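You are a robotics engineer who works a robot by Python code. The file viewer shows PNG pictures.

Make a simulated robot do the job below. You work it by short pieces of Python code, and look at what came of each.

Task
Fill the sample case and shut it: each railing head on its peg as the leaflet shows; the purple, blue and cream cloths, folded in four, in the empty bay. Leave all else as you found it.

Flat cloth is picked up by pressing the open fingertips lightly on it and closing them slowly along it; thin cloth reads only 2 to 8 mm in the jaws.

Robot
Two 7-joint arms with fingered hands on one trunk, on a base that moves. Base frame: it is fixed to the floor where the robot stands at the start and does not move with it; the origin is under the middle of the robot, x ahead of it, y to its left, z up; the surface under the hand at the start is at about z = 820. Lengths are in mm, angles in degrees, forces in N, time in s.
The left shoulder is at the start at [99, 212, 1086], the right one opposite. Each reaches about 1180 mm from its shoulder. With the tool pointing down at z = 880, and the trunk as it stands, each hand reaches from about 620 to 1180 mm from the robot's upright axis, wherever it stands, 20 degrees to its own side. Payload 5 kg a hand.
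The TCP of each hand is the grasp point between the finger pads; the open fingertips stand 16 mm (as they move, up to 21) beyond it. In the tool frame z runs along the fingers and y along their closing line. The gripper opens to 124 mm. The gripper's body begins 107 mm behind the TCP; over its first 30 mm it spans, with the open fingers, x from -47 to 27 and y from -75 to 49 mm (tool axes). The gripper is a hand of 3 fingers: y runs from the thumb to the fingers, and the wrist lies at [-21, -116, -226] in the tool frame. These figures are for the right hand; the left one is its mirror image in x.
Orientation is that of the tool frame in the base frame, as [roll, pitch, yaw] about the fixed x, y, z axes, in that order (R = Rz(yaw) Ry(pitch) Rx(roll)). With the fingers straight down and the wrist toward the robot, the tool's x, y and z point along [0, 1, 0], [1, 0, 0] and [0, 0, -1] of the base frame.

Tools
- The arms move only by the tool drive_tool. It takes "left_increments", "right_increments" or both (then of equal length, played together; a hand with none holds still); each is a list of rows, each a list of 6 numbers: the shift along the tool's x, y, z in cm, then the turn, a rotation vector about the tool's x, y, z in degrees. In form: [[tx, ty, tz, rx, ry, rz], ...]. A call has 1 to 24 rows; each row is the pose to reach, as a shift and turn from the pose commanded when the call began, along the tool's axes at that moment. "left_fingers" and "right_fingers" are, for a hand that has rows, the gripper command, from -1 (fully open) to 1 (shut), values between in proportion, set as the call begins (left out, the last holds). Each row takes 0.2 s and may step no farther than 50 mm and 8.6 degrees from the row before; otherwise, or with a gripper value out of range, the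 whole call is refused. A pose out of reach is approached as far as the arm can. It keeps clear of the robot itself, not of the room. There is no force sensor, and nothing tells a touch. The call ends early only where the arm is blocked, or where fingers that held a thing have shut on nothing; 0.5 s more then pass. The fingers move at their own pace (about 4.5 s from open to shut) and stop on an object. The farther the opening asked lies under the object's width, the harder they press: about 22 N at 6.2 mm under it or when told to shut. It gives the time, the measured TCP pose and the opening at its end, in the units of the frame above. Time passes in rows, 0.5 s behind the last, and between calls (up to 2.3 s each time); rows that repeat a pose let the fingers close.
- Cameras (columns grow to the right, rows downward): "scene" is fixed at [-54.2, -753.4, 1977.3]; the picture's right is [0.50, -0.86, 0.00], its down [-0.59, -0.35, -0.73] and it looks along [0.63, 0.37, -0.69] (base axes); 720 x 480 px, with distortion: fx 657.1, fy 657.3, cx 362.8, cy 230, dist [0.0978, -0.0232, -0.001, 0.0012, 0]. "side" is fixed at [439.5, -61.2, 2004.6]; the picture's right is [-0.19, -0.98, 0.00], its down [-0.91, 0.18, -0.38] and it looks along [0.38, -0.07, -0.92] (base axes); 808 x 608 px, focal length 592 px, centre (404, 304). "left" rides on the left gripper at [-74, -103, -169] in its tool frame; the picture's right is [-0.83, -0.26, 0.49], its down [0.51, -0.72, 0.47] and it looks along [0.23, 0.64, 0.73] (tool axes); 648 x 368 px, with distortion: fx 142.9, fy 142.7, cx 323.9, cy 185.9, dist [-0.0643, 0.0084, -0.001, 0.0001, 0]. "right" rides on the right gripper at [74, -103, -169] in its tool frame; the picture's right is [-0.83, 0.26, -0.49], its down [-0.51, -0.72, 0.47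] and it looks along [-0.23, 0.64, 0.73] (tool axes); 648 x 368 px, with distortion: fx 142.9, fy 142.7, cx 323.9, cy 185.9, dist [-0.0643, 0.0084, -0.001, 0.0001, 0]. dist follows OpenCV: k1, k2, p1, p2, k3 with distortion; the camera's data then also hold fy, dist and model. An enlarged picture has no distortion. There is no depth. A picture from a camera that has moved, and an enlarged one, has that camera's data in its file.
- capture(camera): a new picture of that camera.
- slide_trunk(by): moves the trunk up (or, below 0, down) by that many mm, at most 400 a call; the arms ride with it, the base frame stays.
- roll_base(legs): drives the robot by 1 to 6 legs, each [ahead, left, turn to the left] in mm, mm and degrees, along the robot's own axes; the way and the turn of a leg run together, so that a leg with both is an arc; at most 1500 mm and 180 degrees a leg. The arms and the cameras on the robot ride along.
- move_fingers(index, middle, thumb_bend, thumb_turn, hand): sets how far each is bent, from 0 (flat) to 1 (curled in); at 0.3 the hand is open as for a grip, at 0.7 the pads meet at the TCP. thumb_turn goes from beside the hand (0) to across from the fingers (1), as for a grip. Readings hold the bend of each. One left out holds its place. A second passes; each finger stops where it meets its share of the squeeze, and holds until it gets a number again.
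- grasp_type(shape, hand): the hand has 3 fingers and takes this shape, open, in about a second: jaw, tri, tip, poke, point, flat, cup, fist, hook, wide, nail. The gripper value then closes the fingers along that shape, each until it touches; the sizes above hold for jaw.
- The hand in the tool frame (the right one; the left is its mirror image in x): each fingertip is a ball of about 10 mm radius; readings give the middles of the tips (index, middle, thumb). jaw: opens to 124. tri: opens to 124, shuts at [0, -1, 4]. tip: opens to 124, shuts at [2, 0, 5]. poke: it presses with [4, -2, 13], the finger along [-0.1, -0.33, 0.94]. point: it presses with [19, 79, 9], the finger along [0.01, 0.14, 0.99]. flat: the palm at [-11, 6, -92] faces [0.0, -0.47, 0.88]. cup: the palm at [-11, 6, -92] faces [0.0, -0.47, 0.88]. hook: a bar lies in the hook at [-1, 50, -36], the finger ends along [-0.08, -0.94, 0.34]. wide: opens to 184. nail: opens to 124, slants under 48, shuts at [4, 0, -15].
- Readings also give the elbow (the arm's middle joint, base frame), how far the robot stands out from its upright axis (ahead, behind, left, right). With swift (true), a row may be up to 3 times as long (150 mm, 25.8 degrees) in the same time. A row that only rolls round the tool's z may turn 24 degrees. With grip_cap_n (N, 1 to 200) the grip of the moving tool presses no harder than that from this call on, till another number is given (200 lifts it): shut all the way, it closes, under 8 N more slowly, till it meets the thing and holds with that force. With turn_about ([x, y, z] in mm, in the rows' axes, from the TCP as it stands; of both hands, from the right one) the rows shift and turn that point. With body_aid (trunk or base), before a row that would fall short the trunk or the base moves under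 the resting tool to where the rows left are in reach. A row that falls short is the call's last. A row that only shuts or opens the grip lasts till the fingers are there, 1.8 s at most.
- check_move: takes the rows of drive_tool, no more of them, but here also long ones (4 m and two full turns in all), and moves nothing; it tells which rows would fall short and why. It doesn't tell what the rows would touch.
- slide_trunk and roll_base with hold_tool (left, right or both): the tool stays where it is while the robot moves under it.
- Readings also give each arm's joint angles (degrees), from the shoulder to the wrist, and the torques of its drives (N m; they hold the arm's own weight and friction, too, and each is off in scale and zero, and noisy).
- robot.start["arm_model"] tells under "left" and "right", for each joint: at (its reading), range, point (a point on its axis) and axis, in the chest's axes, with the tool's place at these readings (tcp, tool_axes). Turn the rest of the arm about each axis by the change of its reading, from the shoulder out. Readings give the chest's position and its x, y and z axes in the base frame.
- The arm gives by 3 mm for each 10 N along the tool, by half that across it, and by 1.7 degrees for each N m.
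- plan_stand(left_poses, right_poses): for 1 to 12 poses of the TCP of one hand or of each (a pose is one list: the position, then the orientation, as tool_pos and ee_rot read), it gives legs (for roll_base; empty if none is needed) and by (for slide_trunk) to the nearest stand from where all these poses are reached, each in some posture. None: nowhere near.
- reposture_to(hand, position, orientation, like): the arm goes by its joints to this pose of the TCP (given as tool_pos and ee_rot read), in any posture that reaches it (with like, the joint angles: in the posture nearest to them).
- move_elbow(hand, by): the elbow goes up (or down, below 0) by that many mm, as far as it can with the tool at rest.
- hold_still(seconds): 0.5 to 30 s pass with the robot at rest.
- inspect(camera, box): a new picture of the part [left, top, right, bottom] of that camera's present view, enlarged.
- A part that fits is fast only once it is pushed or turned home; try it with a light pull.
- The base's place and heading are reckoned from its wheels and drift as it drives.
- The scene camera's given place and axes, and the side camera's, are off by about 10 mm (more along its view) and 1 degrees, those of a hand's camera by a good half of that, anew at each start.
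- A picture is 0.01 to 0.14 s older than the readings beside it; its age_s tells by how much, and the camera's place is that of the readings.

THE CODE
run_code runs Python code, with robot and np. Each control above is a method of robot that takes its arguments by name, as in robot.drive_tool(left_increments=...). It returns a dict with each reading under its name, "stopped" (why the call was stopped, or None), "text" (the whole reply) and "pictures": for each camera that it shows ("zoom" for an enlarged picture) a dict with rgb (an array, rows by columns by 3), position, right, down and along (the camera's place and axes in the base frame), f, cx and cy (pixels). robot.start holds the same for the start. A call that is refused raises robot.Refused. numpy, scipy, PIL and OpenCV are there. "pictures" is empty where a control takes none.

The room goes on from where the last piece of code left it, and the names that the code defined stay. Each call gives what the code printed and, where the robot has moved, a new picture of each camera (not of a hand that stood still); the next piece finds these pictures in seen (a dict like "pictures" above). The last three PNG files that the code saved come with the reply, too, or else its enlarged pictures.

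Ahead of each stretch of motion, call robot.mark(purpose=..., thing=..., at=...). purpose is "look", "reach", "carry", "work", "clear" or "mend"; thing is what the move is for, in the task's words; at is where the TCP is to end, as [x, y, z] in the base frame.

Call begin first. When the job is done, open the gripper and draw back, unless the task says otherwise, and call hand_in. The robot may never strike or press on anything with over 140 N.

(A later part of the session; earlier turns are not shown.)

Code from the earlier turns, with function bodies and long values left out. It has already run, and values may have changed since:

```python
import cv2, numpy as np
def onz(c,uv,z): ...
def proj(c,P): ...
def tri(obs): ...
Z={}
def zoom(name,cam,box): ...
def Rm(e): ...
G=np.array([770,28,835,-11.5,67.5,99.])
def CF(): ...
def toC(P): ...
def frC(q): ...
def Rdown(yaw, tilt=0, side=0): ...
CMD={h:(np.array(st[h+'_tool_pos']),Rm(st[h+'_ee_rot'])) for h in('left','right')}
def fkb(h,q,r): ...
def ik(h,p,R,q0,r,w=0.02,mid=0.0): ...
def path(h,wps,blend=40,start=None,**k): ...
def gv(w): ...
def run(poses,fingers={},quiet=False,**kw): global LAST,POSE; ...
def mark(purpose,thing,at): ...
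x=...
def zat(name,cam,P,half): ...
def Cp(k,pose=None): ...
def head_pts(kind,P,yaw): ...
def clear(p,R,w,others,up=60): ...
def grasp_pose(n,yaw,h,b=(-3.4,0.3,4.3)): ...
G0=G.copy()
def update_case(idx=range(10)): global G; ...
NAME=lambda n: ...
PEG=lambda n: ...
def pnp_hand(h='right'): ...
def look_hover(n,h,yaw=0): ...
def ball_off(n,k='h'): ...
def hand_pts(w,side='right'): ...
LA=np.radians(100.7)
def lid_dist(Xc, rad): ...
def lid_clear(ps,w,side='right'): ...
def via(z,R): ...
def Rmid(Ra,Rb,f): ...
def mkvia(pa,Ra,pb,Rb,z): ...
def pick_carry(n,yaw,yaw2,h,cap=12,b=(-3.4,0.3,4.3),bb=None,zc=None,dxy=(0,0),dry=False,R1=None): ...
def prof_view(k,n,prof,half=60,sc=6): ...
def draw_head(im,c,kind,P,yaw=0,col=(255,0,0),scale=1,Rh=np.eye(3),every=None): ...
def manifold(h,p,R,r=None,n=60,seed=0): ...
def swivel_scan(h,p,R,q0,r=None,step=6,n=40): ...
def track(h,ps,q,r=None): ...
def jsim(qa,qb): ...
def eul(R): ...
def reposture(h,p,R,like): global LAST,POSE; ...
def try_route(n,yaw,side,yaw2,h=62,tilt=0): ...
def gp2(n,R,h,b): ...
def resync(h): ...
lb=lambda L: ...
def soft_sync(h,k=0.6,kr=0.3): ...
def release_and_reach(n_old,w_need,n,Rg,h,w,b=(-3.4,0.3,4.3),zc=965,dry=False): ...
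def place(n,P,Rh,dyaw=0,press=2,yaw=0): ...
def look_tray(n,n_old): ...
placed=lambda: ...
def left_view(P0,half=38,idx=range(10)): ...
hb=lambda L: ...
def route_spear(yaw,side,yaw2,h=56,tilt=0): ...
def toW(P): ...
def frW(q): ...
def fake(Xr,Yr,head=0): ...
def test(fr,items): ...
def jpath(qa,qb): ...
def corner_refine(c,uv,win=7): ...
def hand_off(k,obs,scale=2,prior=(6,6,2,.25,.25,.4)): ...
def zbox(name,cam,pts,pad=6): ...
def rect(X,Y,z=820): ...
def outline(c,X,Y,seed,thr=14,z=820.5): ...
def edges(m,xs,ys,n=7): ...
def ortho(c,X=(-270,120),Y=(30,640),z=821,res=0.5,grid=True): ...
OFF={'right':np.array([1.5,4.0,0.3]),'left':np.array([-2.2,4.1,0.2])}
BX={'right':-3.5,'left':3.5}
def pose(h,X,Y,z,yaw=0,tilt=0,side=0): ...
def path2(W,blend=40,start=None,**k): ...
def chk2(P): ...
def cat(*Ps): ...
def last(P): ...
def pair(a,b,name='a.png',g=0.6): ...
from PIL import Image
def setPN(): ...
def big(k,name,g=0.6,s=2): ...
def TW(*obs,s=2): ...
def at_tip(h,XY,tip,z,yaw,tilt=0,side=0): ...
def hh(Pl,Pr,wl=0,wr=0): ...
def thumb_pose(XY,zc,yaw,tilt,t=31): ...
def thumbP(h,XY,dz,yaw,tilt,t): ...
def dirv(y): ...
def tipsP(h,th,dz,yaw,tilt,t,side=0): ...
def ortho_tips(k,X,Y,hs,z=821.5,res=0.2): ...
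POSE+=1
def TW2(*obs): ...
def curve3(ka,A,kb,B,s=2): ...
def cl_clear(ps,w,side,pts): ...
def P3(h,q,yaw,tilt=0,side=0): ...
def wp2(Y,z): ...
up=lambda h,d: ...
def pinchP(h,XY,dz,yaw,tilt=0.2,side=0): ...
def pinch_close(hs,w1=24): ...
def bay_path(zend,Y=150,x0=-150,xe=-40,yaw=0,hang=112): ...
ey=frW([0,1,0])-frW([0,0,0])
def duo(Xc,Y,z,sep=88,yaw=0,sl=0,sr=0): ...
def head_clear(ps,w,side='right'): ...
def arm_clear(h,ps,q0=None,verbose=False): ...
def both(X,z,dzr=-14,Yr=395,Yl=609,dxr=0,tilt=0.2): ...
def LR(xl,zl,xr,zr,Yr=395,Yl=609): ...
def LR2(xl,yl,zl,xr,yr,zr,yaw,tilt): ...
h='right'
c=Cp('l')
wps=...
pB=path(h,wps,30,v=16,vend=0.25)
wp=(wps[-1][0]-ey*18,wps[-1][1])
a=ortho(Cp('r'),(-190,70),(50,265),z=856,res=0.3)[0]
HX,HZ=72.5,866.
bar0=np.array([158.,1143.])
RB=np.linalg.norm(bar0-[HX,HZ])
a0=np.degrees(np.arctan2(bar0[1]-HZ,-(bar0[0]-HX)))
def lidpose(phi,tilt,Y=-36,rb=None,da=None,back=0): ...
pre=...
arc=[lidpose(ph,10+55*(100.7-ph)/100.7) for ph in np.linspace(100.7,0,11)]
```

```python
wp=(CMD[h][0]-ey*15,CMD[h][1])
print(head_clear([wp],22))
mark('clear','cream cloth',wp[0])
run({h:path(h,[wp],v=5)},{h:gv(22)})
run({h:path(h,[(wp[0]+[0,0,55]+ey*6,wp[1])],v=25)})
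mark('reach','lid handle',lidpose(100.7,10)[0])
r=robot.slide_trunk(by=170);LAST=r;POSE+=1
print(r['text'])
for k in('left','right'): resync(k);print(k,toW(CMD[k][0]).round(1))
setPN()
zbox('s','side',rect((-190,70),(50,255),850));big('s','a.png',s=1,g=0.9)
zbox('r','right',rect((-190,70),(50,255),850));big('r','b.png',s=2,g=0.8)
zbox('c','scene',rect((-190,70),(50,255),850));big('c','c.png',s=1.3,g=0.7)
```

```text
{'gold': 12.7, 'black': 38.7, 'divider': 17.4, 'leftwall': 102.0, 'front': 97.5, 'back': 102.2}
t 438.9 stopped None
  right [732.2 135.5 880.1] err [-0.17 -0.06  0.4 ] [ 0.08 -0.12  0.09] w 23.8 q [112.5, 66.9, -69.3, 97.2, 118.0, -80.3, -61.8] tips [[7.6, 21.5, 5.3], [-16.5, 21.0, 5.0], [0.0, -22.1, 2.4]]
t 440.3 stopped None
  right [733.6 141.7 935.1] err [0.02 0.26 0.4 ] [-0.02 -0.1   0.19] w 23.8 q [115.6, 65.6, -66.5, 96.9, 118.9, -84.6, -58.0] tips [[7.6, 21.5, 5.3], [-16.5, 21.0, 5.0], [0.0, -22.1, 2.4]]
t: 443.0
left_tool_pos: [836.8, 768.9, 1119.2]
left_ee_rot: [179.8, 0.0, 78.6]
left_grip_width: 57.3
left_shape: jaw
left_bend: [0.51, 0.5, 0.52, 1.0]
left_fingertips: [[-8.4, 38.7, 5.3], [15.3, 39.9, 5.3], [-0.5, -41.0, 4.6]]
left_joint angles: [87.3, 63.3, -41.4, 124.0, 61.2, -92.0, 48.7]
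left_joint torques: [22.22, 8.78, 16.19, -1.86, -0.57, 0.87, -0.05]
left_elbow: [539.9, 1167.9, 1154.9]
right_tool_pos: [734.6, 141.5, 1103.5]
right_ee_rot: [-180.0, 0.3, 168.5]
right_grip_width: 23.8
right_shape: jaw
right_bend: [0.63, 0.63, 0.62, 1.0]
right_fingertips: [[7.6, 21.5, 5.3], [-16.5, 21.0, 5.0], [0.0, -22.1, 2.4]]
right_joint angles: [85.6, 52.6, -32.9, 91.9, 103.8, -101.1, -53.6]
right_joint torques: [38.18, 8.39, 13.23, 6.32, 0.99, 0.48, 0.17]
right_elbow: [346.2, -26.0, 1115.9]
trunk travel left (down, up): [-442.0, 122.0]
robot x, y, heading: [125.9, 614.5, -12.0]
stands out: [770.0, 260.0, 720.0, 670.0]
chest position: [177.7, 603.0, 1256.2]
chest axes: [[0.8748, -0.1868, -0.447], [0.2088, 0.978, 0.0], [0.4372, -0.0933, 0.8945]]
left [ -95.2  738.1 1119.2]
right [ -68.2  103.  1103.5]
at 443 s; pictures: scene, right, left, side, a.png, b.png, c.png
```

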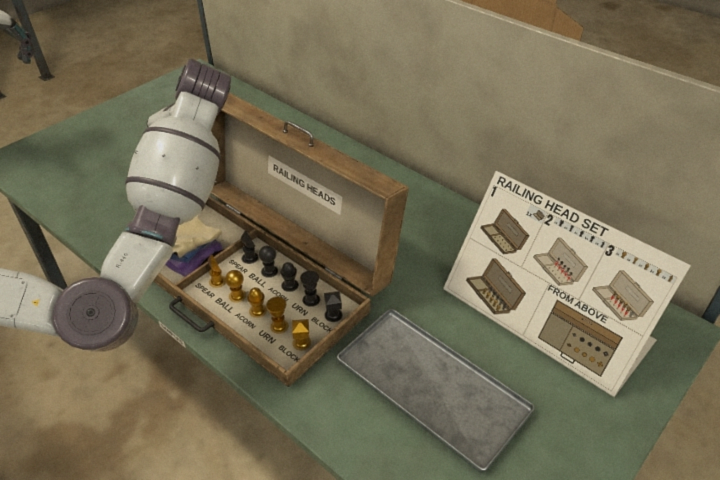

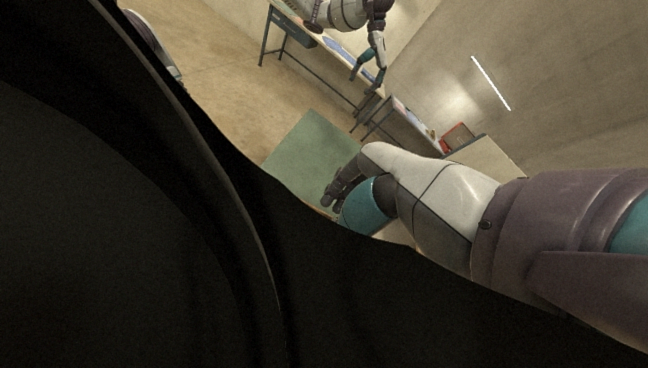

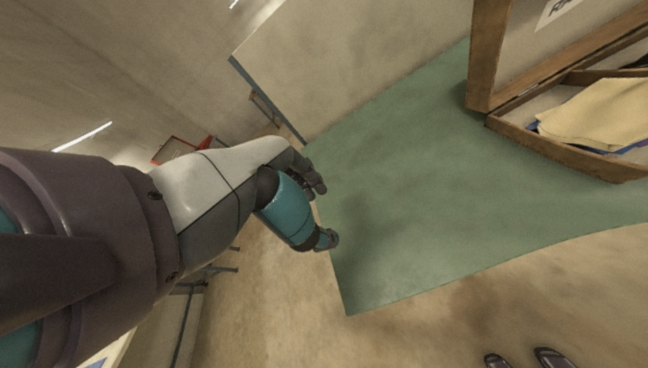

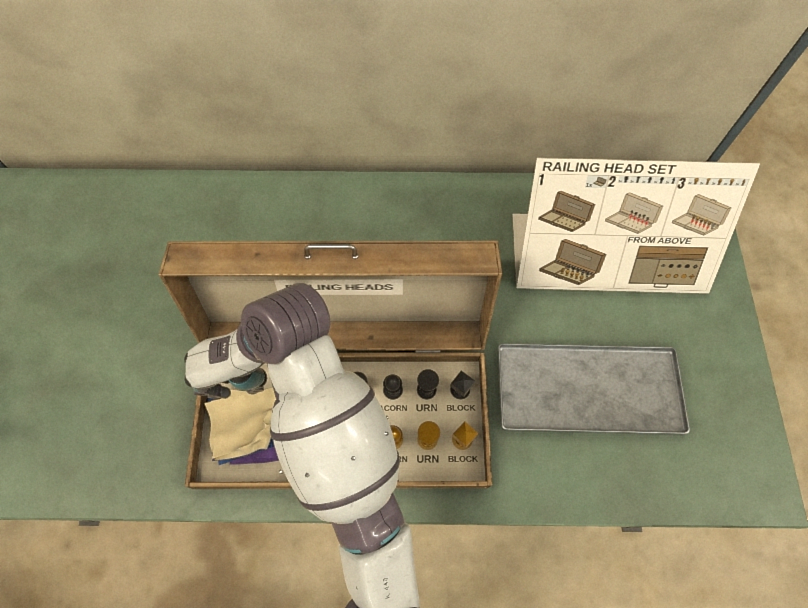

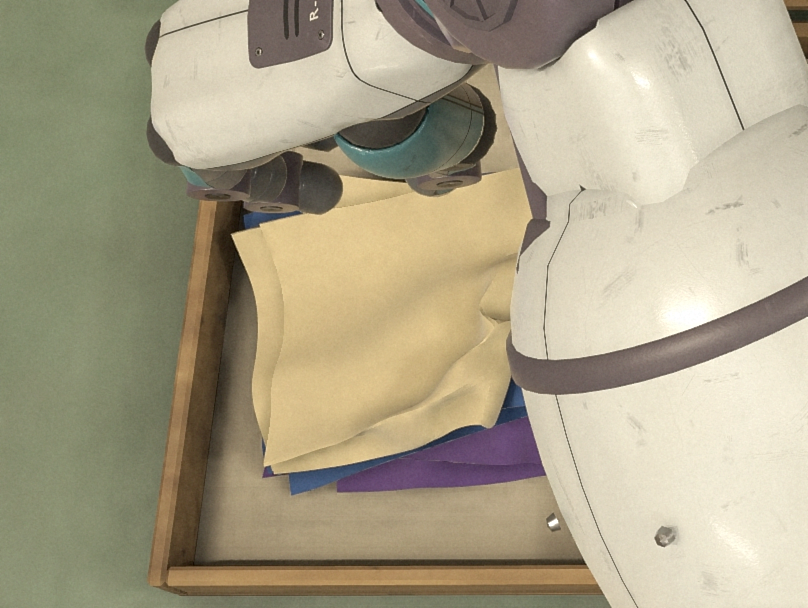

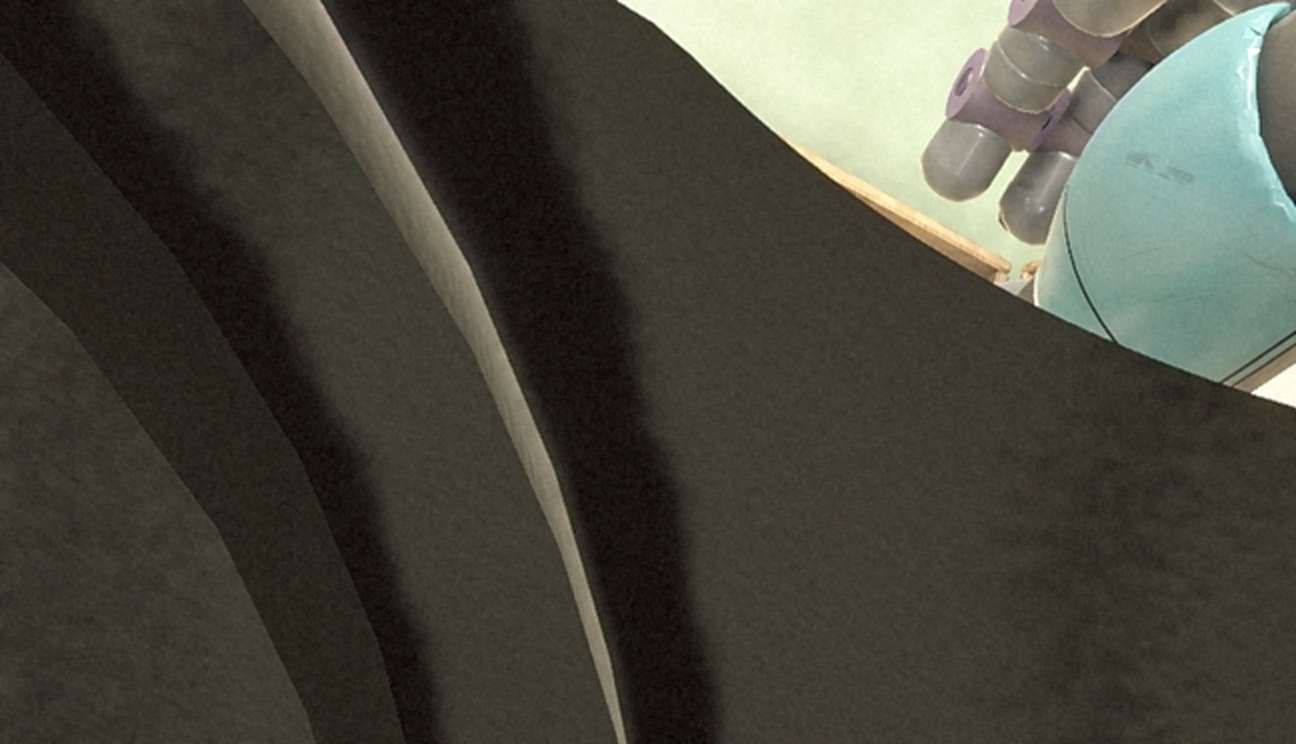

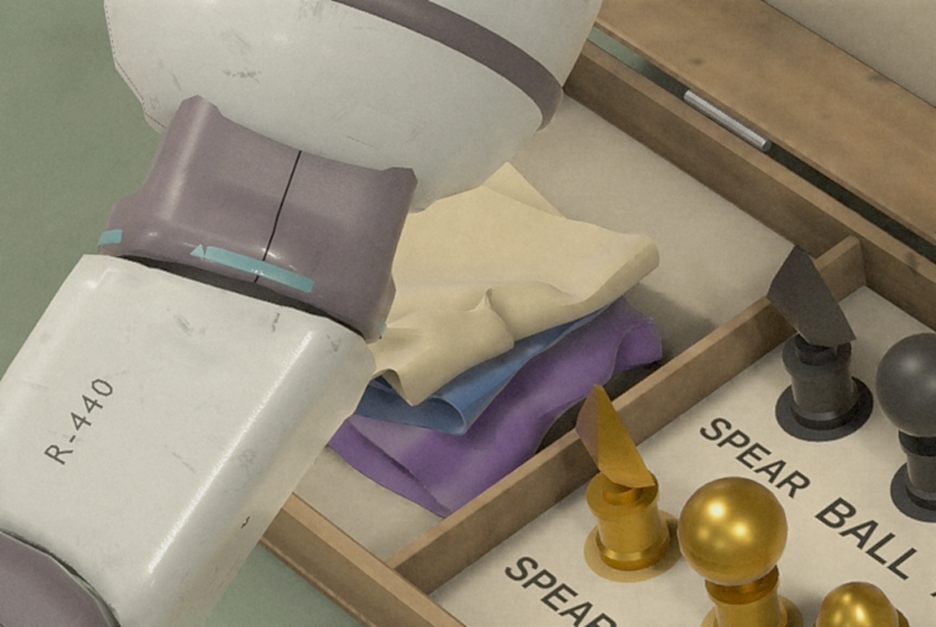

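```python
def cam_gap(h,ps):
    q=np.array(LAST[h+'_joint angles'],float);out=[]
    for p,R in ps:
        q,e=ik(h,p,R,q,LAST);_,_,pts,ax=fkb(h,q,LAST)
        wr=p+R@np.array([-21,-116,-226]);el=pts[3];u=(el-wr)/np.linalg.norm(el-wr);cam=p+R@np.array([74,-103,-169])
        S=np.array([wr+u*d for d in(50,100,150,200,250)]);out.append((round(float((np.linalg.norm(S-cam,axis=1)-[50,55,72,80,75]).min())),int(q[5])))
    return out
T0,T1_=12,62
hov=lidpose(100.7,T0,back=55)
wps=[pose(h,-50,75,1118,55,8),pose(h,15,10,1185,15,12),hov]
ps=path(h,wps,50)
print(len(ps),lid_clear(ps,40));print(cam_gap(h,[CMD[h]]+ps))
arc=[lidpose(ph,T0+(T1_-T0)*(100.7-ph)/100.7) for ph in np.linspace(100.7,0,11)]
_=arm_clear(h,ps[::4]+arc,verbose=True)
chk2({h:ps[::2]+arc+[lidpose(0,T1_,back=70)]})
zbox('l','left',rect((-190,70),(50,255),850));big('l','a.png',s=2,g=0.8)
```

```text
15 53.4
[(-11, -101), (-7, -99), (1, -96), (13, -91), (25, -87), (37, -83), (45, -79), (51, -76), (57, -74), (62, -73), (67, -74), (71, -75), (73, -76), (74, -76), (75, -76), (75, -76)]
[ -67.  101. 1105.] [ -53.  -18. 1330.] [-420. -143. 1115.] [  85.   53.  -32.   92.  104. -100.  -52.] 0.0 202.0
[ -53.   76. 1118.] [-106.  -56. 1330.] [-475. -178. 1116.] [ 78.  60. -27.  98.  98. -83. -32.] 0.0 240.0
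[ -14.   35. 1158.] [-136.  -62. 1359.] [-493. -191. 1131.] [ 78.  63. -25. 102.  82. -75.  -6.] 0.0 282.0
[ 104.  -16. 1193.] [ -53.  -52. 1390.] [-410. -145. 1143.] [ 91.  53. -31.  88.  59. -78.  12.] 0.0 251.0
[ 159.  -28. 1143.] [  -1.  -51. 1340.] [-385. -121. 1130.] [ 90.  49. -34.  80.  53. -73.  13.] 0.0 181.0
[ 109.  -28. 1153.] [ -68.  -52. 1336.] [-439. -158. 1119.] [ 83.  56. -30.  92.  53. -69.  18.] 0.0 217.0
[  58.  -29. 1155.] [-134.  -53. 1321.] [-503. -192. 1120.] [ 75.  64. -25. 103.  53. -64.  25.] 0.0 256.0
[   8.  -30. 1148.] [-198.  -54. 1297.] [-577. -225. 1145.] [ 63.  73. -20. 113.  52. -54.  33.] 0.0 297.0
[ -41.  -31. 1132.] [-258.  -54. 1262.] [-656. -248. 1246.] [ 55.  90. -27. 121.  41. -37.  55.] 0.01 338.0
[ -85.  -31. 1108.] [-314.  -55. 1219.] [-704. -246. 1304.] [ 63.  99. -46. 127.  14. -29.  84.] 0.02 379.0
[-125.  -32. 1077.] [-363.  -56. 1167.] [-737. -243. 1313.] [ 72. 103. -63. 132. -15. -31. 109.] 0.01 417.0
[-159.  -32. 1039.] [-403.  -56. 1108.] [-750. -241. 1312.] [ 74. 104. -76. 134. -40. -37. 127.] 0.01 446.0
[-186.  -33.  995.] [-435.  -57. 1043.] [-742. -243. 1302.] [ 71. 103. -84. 133. -58. -47. 139.] 0.0 465.0
[-205.  -33.  948.] [-457.  -57.  974.] [-719. -248. 1276.] [ 68.  99. -90. 129. -70. -58. 145.] 0.0 474.0
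[-215.  -33.  898.] [-469.  -57.  902.] [-688. -249. 1236.] [ 64.  93. -94. 123. -78. -69. 148.] 0.0 476.0
20 rows: every row is in reach
at 443 s; pictures: scene, side, a.png
```

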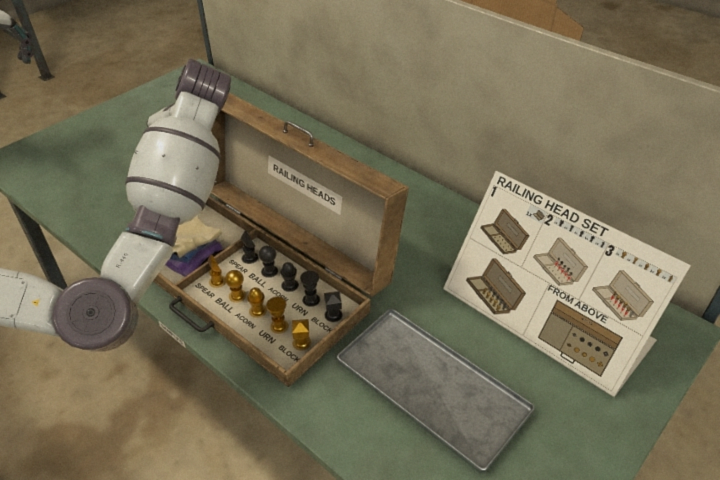

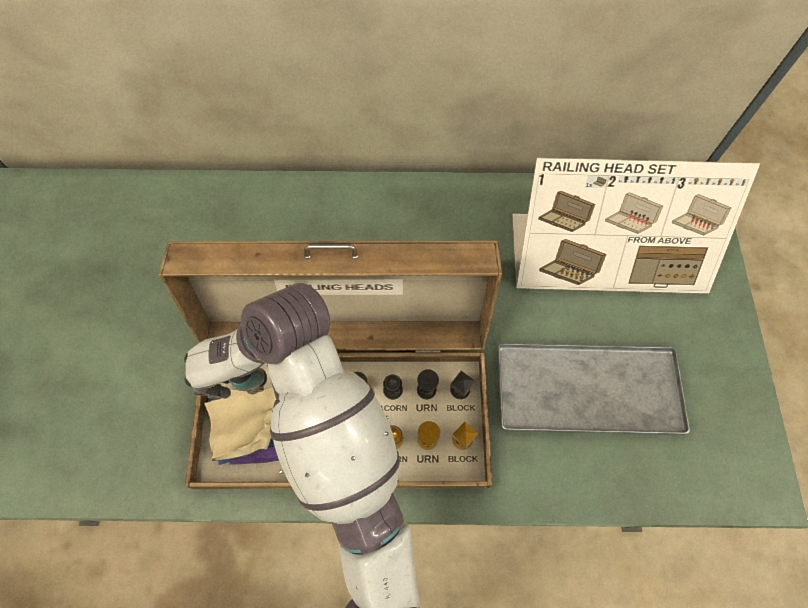

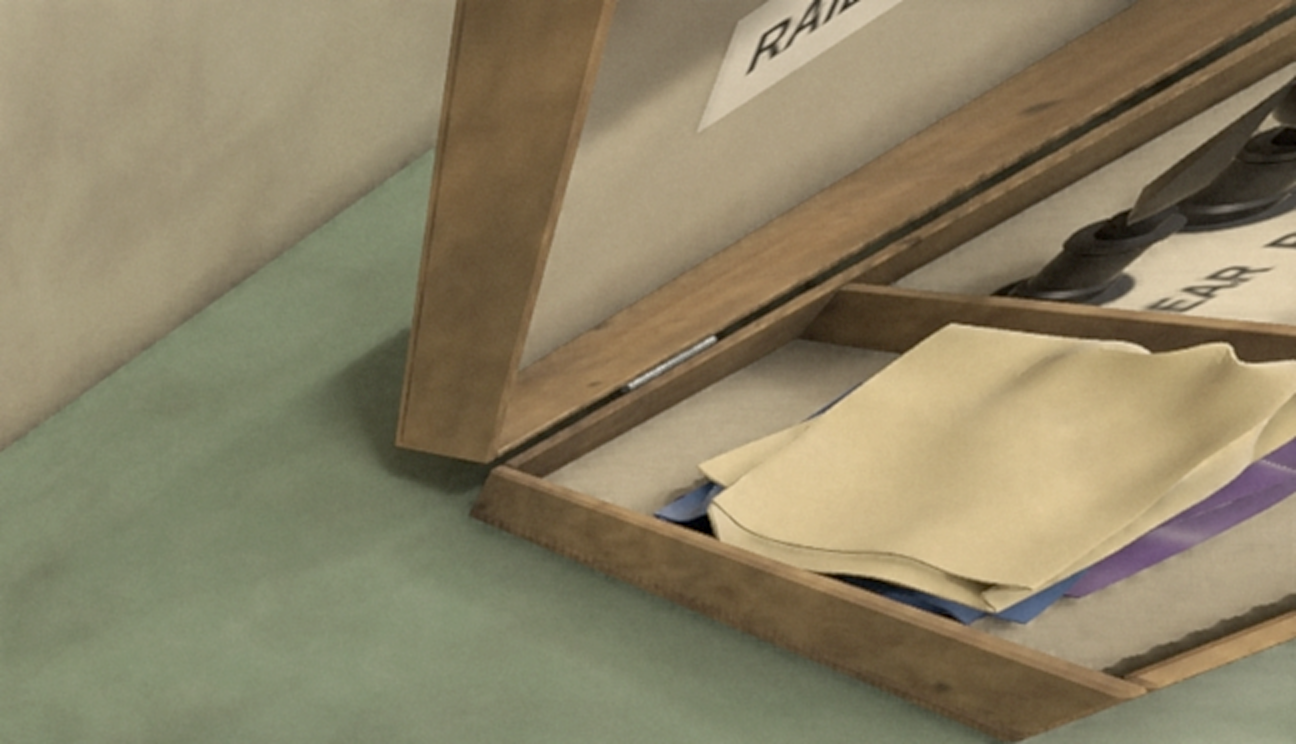

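```python
print('cream corner',TW2(('l',(708,507),2),('s',(232,235),1)) if Z['s']['rgb'].shape[1]==808 else None)
mark('reach','lid handle',lidpose(100.7,T0)[0])
r=run({h:ps},{h:gv(44)})
setPN()
zat('r','right',frC([158,-36,1135]),50);big('r','a.png',s=2,g=0.8)
zat('c','scene',frC([158,-36,1155]),30);zat('s','side',frC([158,-36,1150]),36)
Image.fromarray(np.hstack([Z['s']['rgb'],cv2.resize(Z['c']['rgb'],(912,608))])).save('b.png')
zbox('s2','side',rect((-190,70),(50,255),850));big('s2','c.png',s=1,g=0.9)
```

```text
cream corner (array([-35.5, 237. , 869.1]), [2.6, 2.6])
t 446.5 stopped None
  right [ 918.4  -30.8 1197.9] err [-0.63 -0.36  1.4 ] [ 0.27  0.35 -0.19] w 45.0 q [95.5, 49.9, -35.1, 80.3, 54.8, -76.7, 13.3] tips [[7.6, 31.7, 5.6], [-15.8, 31.7, 4.7], [-0.6, -32.9, 3.3]]
at 446 s; pictures: scene, right, side, a.png, b.png, c.png
```

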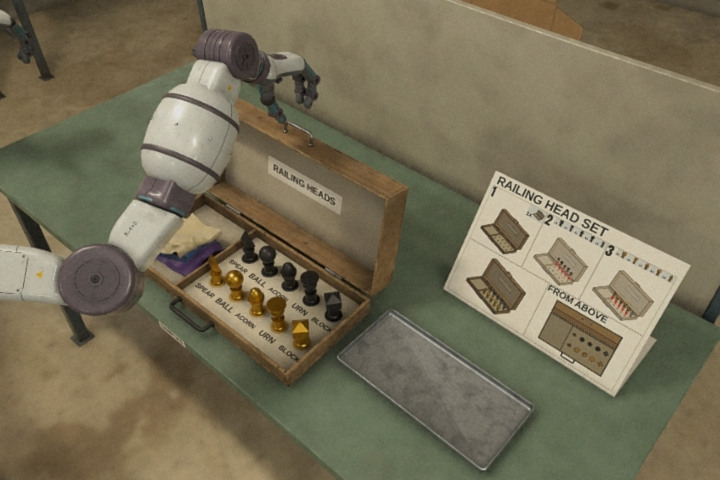

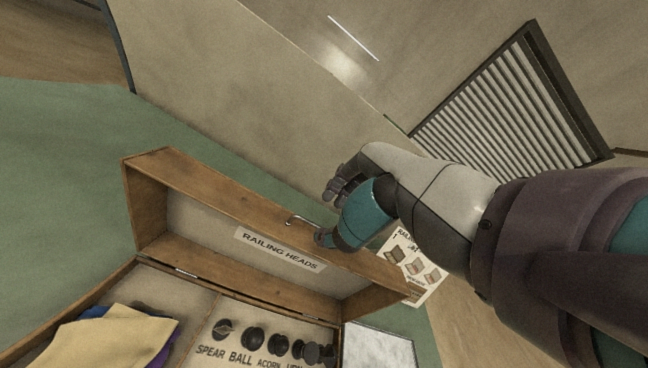

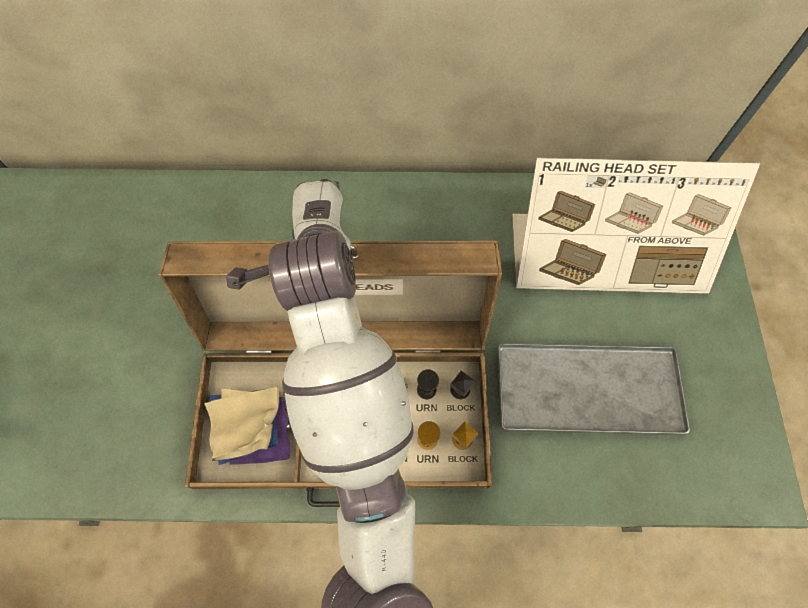

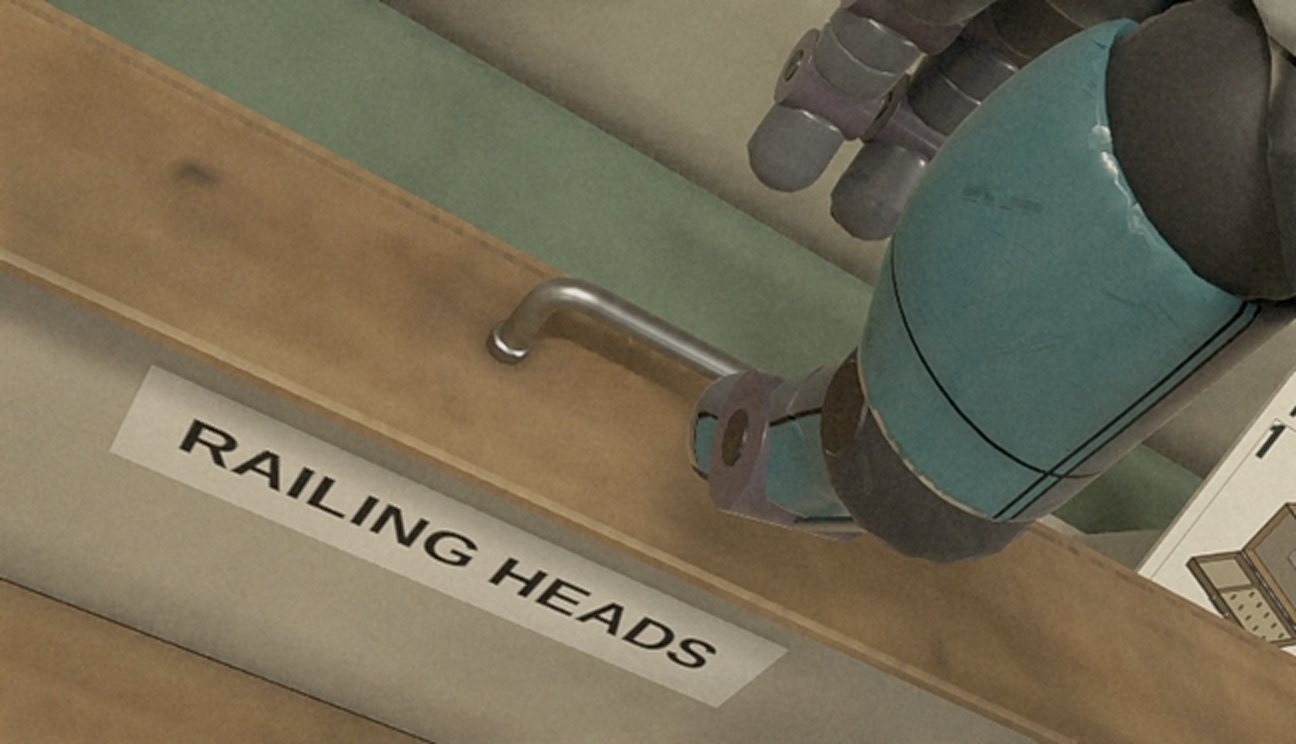

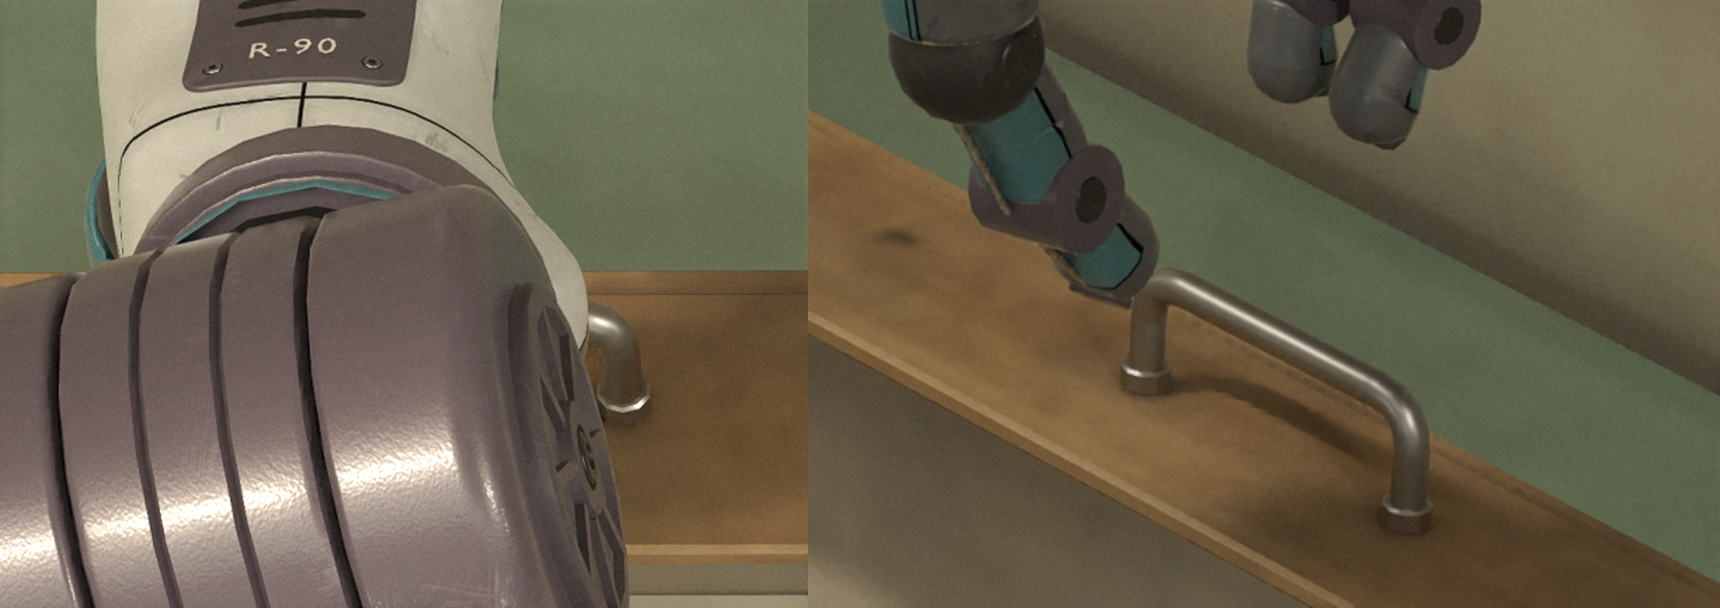

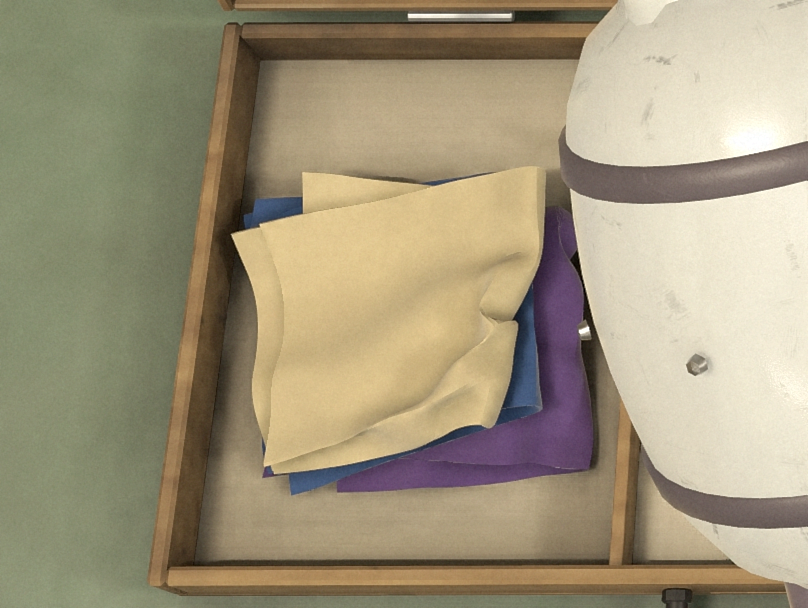

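```python
def TC(*obs):
    P,e=tri([(Cp(k),np.array(uv)/s) for k,uv,s in obs]);return toC(P).round(1),e
sc=912/720
print('left collar',TC(('r',(508,345),2),('c',(1145-808,378),sc)))
print('right collar',TC(('s',(626,402),1),('c',(1406-808,516),sc)))
def ray(k,uv,s):
    c=Cp(k);a=toC(c['position']);b=toC(onz(c,np.array(uv)/s,1100));return a,(b-a)/np.linalg.norm(b-a)
A=[];b=[]
for k,uv,s in[('r',(600,305),2),('r',(700,359),2),('c',(1200-808,298),sc),('c',(1370-808,385),sc)]:
    o,d=ray(k,uv,s);n=np.array([d[2],-d[0]]);n/=np.linalg.norm(n);A.append(n);b.append(n@o[[0,2]])
x=np.linalg.lstsq(np.array(A),np.array(b),rcond=None)[0];print('bar X,z',x,np.array(A)@x-b)
# fingertips as seen by the scene camera against the told ones
R_=Rm(LAST['right_ee_rot']);tp=np.array(LAST['right_fingertips'])@R_.T+LAST['right_tool_pos']+OFF['right']
print('tips in scene zoom',(proj(Cp('c'),tp)*sc+[808,0]).round(),'in right zoom',(proj(Cp('r'),tp)*2).round())
zat('h1','scene',frC([72,155,866]),14);zat('h2','side',frC([72,155,866]),16);zat('h3','right',frC([72,155,866]),16)
Image.fromarray(np.hstack([cv2.resize(Z['h1']['rgb'],(720,480)),cv2.resize(Z['h2']['rgb'],(638,480))])).save('a.png');big('h3','b.png',s=1,g=0.7)
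zoom('lf','side',[512,150,768,300]);zbox('hd','scene',[frC([x,y,z]) for x in(-185,60) for y in(-315,50) for z in(830,925)])
Image.fromarray(np.vstack([cv2.resize(Z['lf']['rgb'],(900,int(900*Z['lf']['rgb'].shape[0]/Z['lf']['rgb'].shape[1]))),cv2.resize(Z['hd']['rgb'],(900,600))])).save('c.png')
```

```text
left collar (array([ 153.8,    3.9, 1118.8]), [1.3, 1.3])
right collar (array([ 154.1,  -77.2, 1120.2]), [0.4, 0.4])
Traceback (most recent call last):
  File "code204", line 10, in <module>
    o,d=ray(k,uv,s);n=np.array([d[2],-d[0]]);n/=np.linalg.norm(n);A.append(n);b.append(n@o[[0,2]])
        ~~~^^^^^^^^
  File "code204", line 7, in ray
    c=Cp(k);a=toC(c['position']);b=toC(onz(c,np.array(uv)/s,1100));return a,(b-a)/np.linalg.norm(b-a)
                                       ~~~^^^^^^^^^^^^^^^^^^^^^^^
  File "code3", line 16, in onz
    o,d=ray(c,uv); return o+d*(z-o[2])/d[2]
        ~~~^^^^^^
TypeError: ray() missing 1 required positional argument: 's'
at 446 s; pictures: none, as the robot has not moved
```

```python
import linecache,ast
src=''.join(linecache.getlines('code3'))
for n in ast.parse(src).body:
    if isinstance(n,ast.FunctionDef) and n.name=='ray':
        s_=ast.get_source_segment(src,n);print(s_);exec(s_)
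def rayC(k,uv,s):
    c=Cp(k);a=toC(c['position']);b=toC(onz(c,np.array(uv)/s,1100));return a,(b-a)/np.linalg.norm(b-a)
print('left collar',TC(('r',(508,345),2),('c',(1145-808,378),sc)))
A=[];b=[]
for k,uv,s in[('r',(600,305),2),('r',(700,359),2),('c',(1200-808,298),sc),('c',(1370-808,385),sc)]:
    o,d=rayC(k,uv,s);n=np.array([d[2],-d[0]]);n/=np.linalg.norm(n);A.append(n);b.append(n@o[[0,2]])
x=np.linalg.lstsq(np.array(A),np.array(b),rcond=None)[0];print('bar X,z',x,np.array(A)@x-b,np.round(A,2))
R_=Rm(LAST['right_ee_rot']);tp=np.array(LAST['right_fingertips'])@R_.T+LAST['right_tool_pos']+OFF['right']
print('tips in scene zoom',(proj(Cp('c'),tp)*sc+[808,0]).round(),'in right zoom',(proj(Cp('r'),tp)*2).round())
zat('h1','scene',frC([72,155,866]),14);zat('h2','side',frC([72,155,866]),16);zat('h3','right',frC([72,155,866]),16)
Image.fromarray(np.hstack([cv2.resize(Z['h1']['rgb'],(720,480)),cv2.resize(Z['h2']['rgb'],(638,480))])).save('a.png');big('h3','b.png',s=1,g=0.7)
zoom('lf','side',[512,150,768,300]);zbox('hd','scene',[frC([x,y,z]) for x in(-185,60) for y in(-315,50) for z in(830,925)])
Image.fromarray(np.vstack([cv2.resize(Z['lf']['rgb'],(900,int(900*Z['lf']['rgb'].shape[0]/Z['lf']['rgb'].shape[1]))),cv2.resize(Z['hd']['rgb'],(900,600))])).save('c.png')
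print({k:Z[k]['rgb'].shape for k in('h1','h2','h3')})
```

```text
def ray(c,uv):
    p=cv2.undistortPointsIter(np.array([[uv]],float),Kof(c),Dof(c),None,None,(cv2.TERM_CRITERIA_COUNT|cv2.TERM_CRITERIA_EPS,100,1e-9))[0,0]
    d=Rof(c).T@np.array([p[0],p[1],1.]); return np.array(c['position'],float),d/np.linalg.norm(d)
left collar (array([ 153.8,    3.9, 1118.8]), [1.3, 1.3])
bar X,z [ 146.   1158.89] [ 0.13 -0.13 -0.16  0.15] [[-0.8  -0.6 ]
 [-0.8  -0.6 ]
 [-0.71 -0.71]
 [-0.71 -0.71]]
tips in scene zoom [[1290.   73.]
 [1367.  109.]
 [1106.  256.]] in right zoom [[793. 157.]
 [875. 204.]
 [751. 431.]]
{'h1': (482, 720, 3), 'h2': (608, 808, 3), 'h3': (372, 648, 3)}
at 446 s; pictures: a.png, b.png, c.png
```

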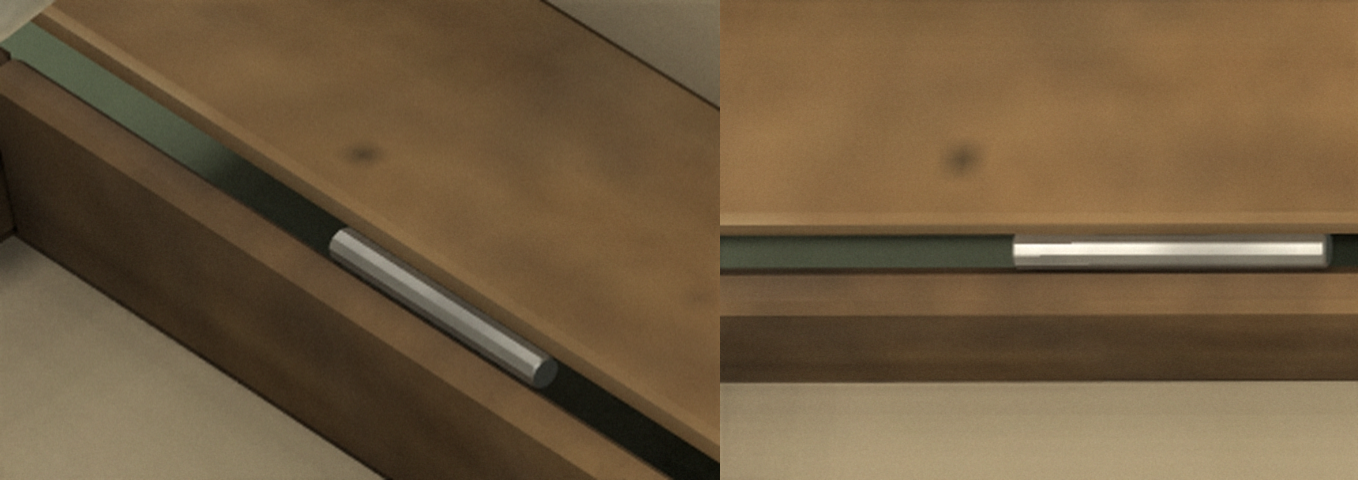

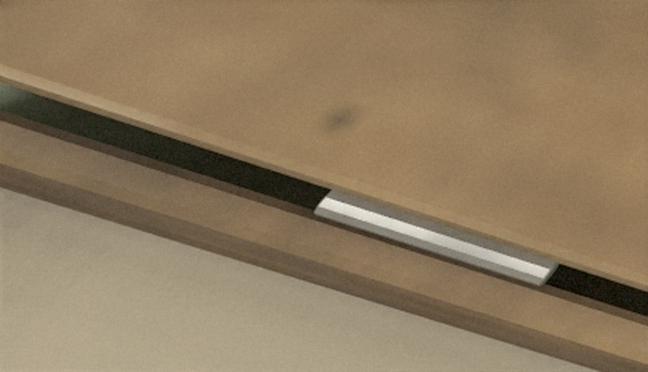

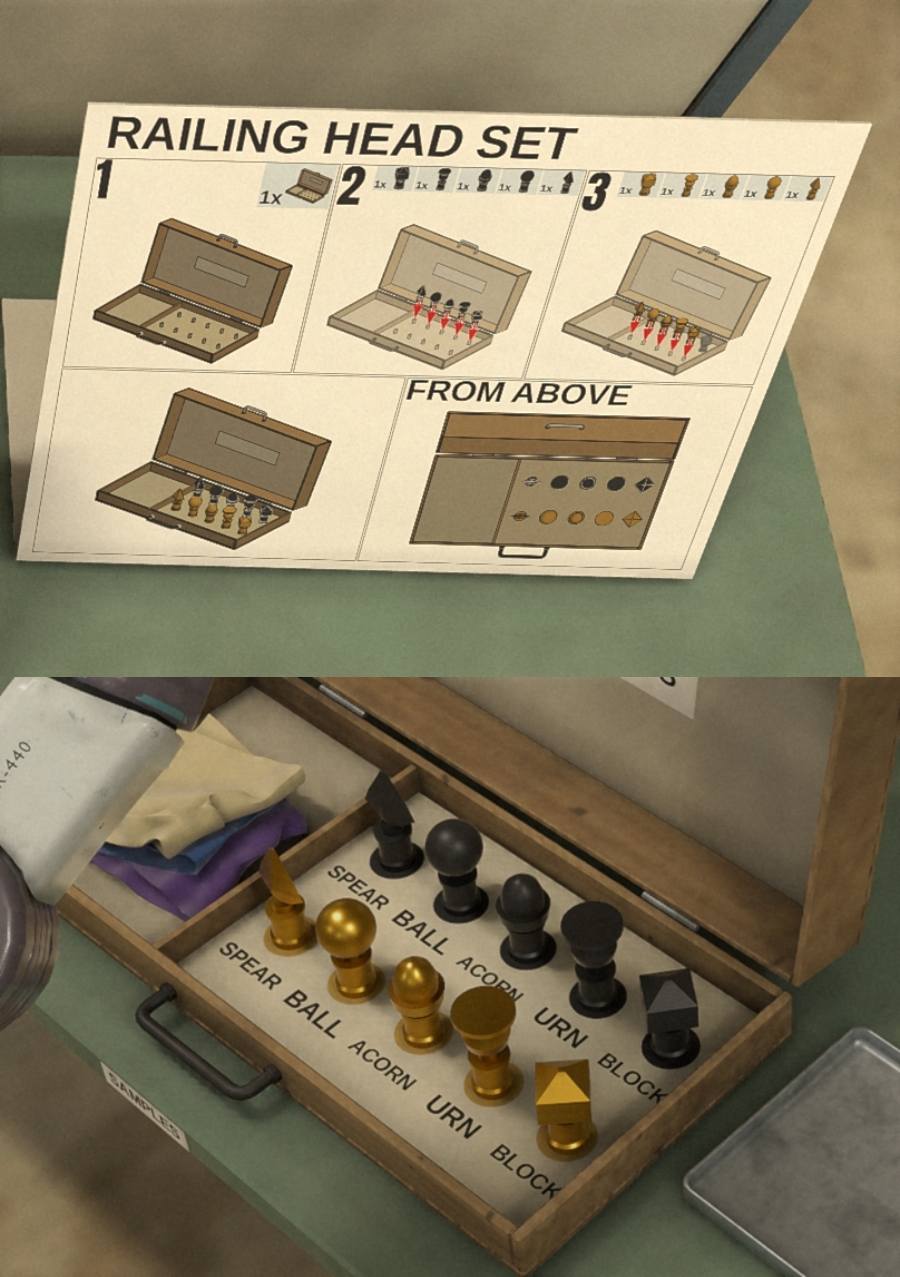

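```python
s2=638/808
print('hinge R end',TC(('h1',(546,373),1),('h2',(1327-720,251),s2),('h3',(550,274),1)),TC(('h1',(546,373),1),('h2',(1327-720,251),s2)))
print('hinge L end',TC(('h1',(338,241),1),('h2',(1016-720,251),s2),('h3',(323,201),1)),TC(('h1',(338,241),1),('h2',(1016-720,251),s2)))
print('knot',TC(('h1',(364,154),1),('h2',(962-720,159),s2),('h3',(341,118),1)))
zat('h4','scene',frC([72,-227,866]),14);zat('h5','side',frC([72,-227,866]),16)
Image.fromarray(np.hstack([cv2.resize(Z['h4']['rgb'],(720,480)),cv2.resize(Z['h5']['rgb'],(638,480))])).save('a.png')
zat('f','scene',frC([-205,-36,845]),36);big('f','b.png',s=1.3,g=0.6)
```

```text
hinge R end (array([ 70.4, 109.2, 866.8]), [0.9, 1.0, 1.2]) (array([ 72.1, 110.5, 864.6]), [0.2, 0.2])
hinge L end (array([ 69.9, 159. , 867.8]), [0.6, 1.2, 1.1]) (array([ 71.6, 160.4, 865.5]), [0.2, 0.2])
knot (array([ 83.9, 167.8, 872.6]), [0.7, 1.2, 1.2])
at 446 s; pictures: a.png, b.png
```

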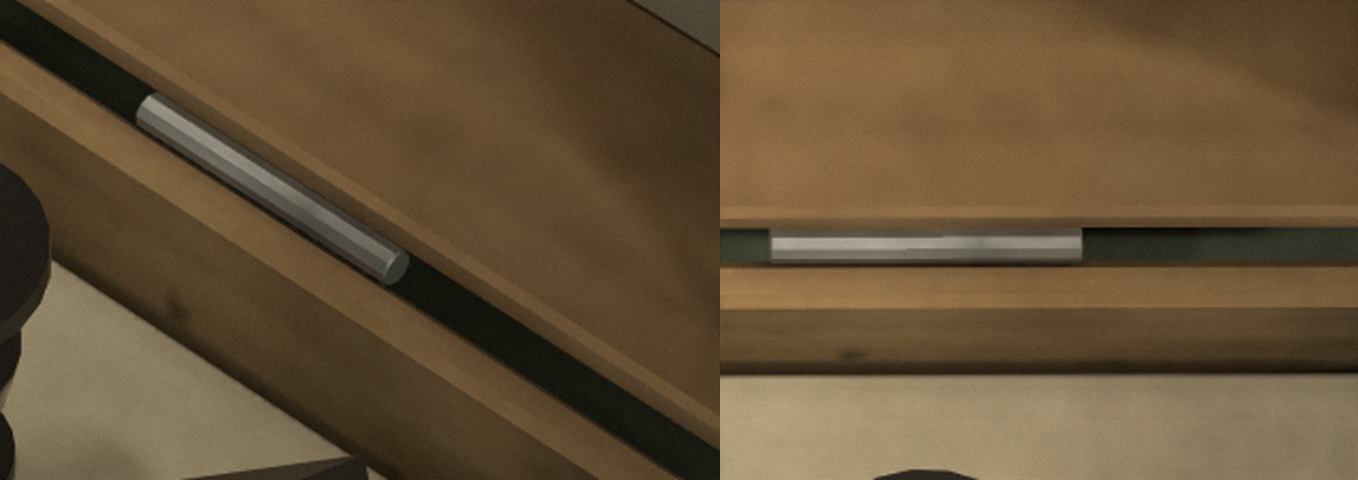

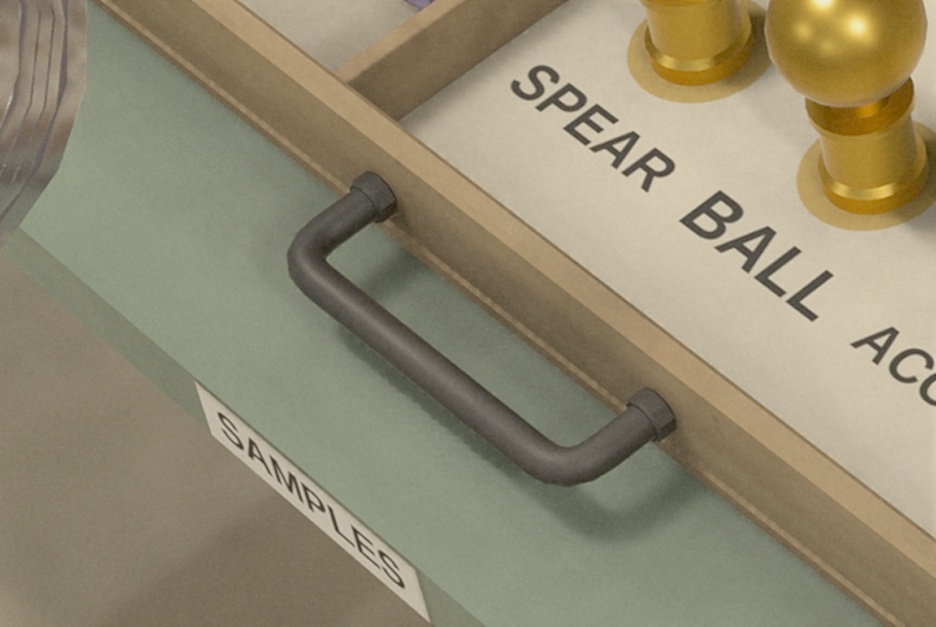

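```python
print('hinge2 R end',TC(('h4',(397,267),1),('h5',(1080-720,245),s2)),'L end',TC(('h4',(147,107),1),('h5',(772-720,245),s2)))
c=Cp('f')
for z in(835,840,845,850):print(z,toC(onz(c,np.array((420,370))/1.3,z)).round(),toC(onz(c,np.array((660,412))/1.3,z)).round())
HX,HZ=71.5,865.5
bar0=np.array([158.6,1144.3]);RB=np.linalg.norm(bar0-[HX,HZ]);a0=np.degrees(np.arctan2(bar0[1]-HZ,-(bar0[0]-HX)));print(RB,a0-100.7)
def arc_clear(ph,p,R,w):
    F=hand_pts(w,'right');Q=np.array([toC(q) for q in F[:,:3]@R.T+p+OFF['right']]);a=np.radians(ph)
    u=np.array([-np.cos(a),0,np.sin(a)]);v=np.array([np.sin(a),0,np.cos(a)]);d=Q-[HX,0,HZ];q=np.c_[d@u,d[:,1],d@v]
    box=lambda q,lo,hi:round(float((np.linalg.norm(np.maximum(np.maximum(np.array(lo)-q,q-np.array(hi)),0),axis=1)-F[:,3]).min()),1)
    return box(q,[0,-323,0],[262,251,69]),box(Q,[-232,-100,834],[-188,25,852]),box(Q,[-255,-900,770],[500,900,820])
for T0,T1_ in[(12,62),(5,70)]:
    print(T0,T1_,[(round(ph),arc_clear(ph,*lidpose(ph,T0+(T1_-T0)*(100.7-ph)/100.7),8)) for ph in(100.7,75,50,25,10,0)],'open at end',arc_clear(0,*lidpose(0,T1_),26),'open at start',arc_clear(100.7,*lidpose(100.7,T0),44))
```

```text
hinge2 R end (array([  72.1, -233.1,  864.8]), [0.3, 0.3]) L end (array([  71.8, -183.4,  865.4]), [0.0, 0.0])
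835 [-220.  -31.  835.] [-189.  -88.  835.]
840 [-222.  -35.  840.] [-192.  -92.  840.]
845 [-224.  -39.  845.] [-194.  -96.  845.]
850 [-226.  -43.  850.] [-196.  -99.  850.]
292.0887707530024 6.649343895343847
12 62 [(101, (8.9, 427.8, 307.6)), (75, (12.0, 346.9, 314.8)), (50, (11.9, 250.6, 267.2)), (25, (9.0, 142.5, 174.5)), (10, (7.4, 72.1, 104.1)), (0, (6.4, 21.7, 53.7))] open at end (2.2, 13.8, 45.8) open at start (1.9, 412.1, 303.9)
5 70 [(101, (10.5, 428.5, 309.5)), (75, (12.9, 347.2, 315.5)), (50, (12.1, 250.6, 267.1)), (25, (9.9, 142.0, 174.0)), (10, (8.7, 71.2, 102.6)), (0, (8.0, 19.7, 48.3))] open at end (4.9, 11.6, 41.9) open at start (5.7, 414.1, 307.9)
at 446 s; pictures: none, as the robot has not moved
```

```python
HX,HZ=72.,865.3
RB=np.linalg.norm(bar0-[HX,HZ]);a0=np.degrees(np.arctan2(bar0[1]-HZ,-(bar0[0]-HX)))
T0,T1_=6,70
LP=lambda ph,back=0.5:lidpose(ph,T0+(T1_-T0)*(100.7-ph)/100.7,back=back)
T=LP(100.7)
arc=[LP(ph) for ph in np.linspace(100.7,0,22)]
assert chk2({h:[T]+arc+[LP(0,70)]})
mark('reach','lid handle',T[0])
r0=run({h:path(h,[LP(100.7,22),T],10,v=16,vend=0.25)+[T]},{h:gv(30)})
setPN()
zat('r','right',T[0],34);zat('c','scene',T[0],24)
Image.fromarray(np.hstack([cv2.resize(Z['r']['rgb'],(845,480)),cv2.resize(Z['c']['rgb'],(720,480))])).save('a.png')
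```

```text
24 rows: every row is in reach
t 448.2 stopped None
  right [ 929.3  -33.  1145.1] err [-1.5 -0.3  0.6] [-0.14  0.33 -0.09] w 27.6 q [95.0, 47.4, -36.9, 75.2, 54.5, -78.2, 11.1] tips [[8.2, 23.3, 5.5], [-15.7, 24.3, 4.9], [0.3, -25.9, 3.5]]
at 448 s; pictures: scene, right, side, a.png
```

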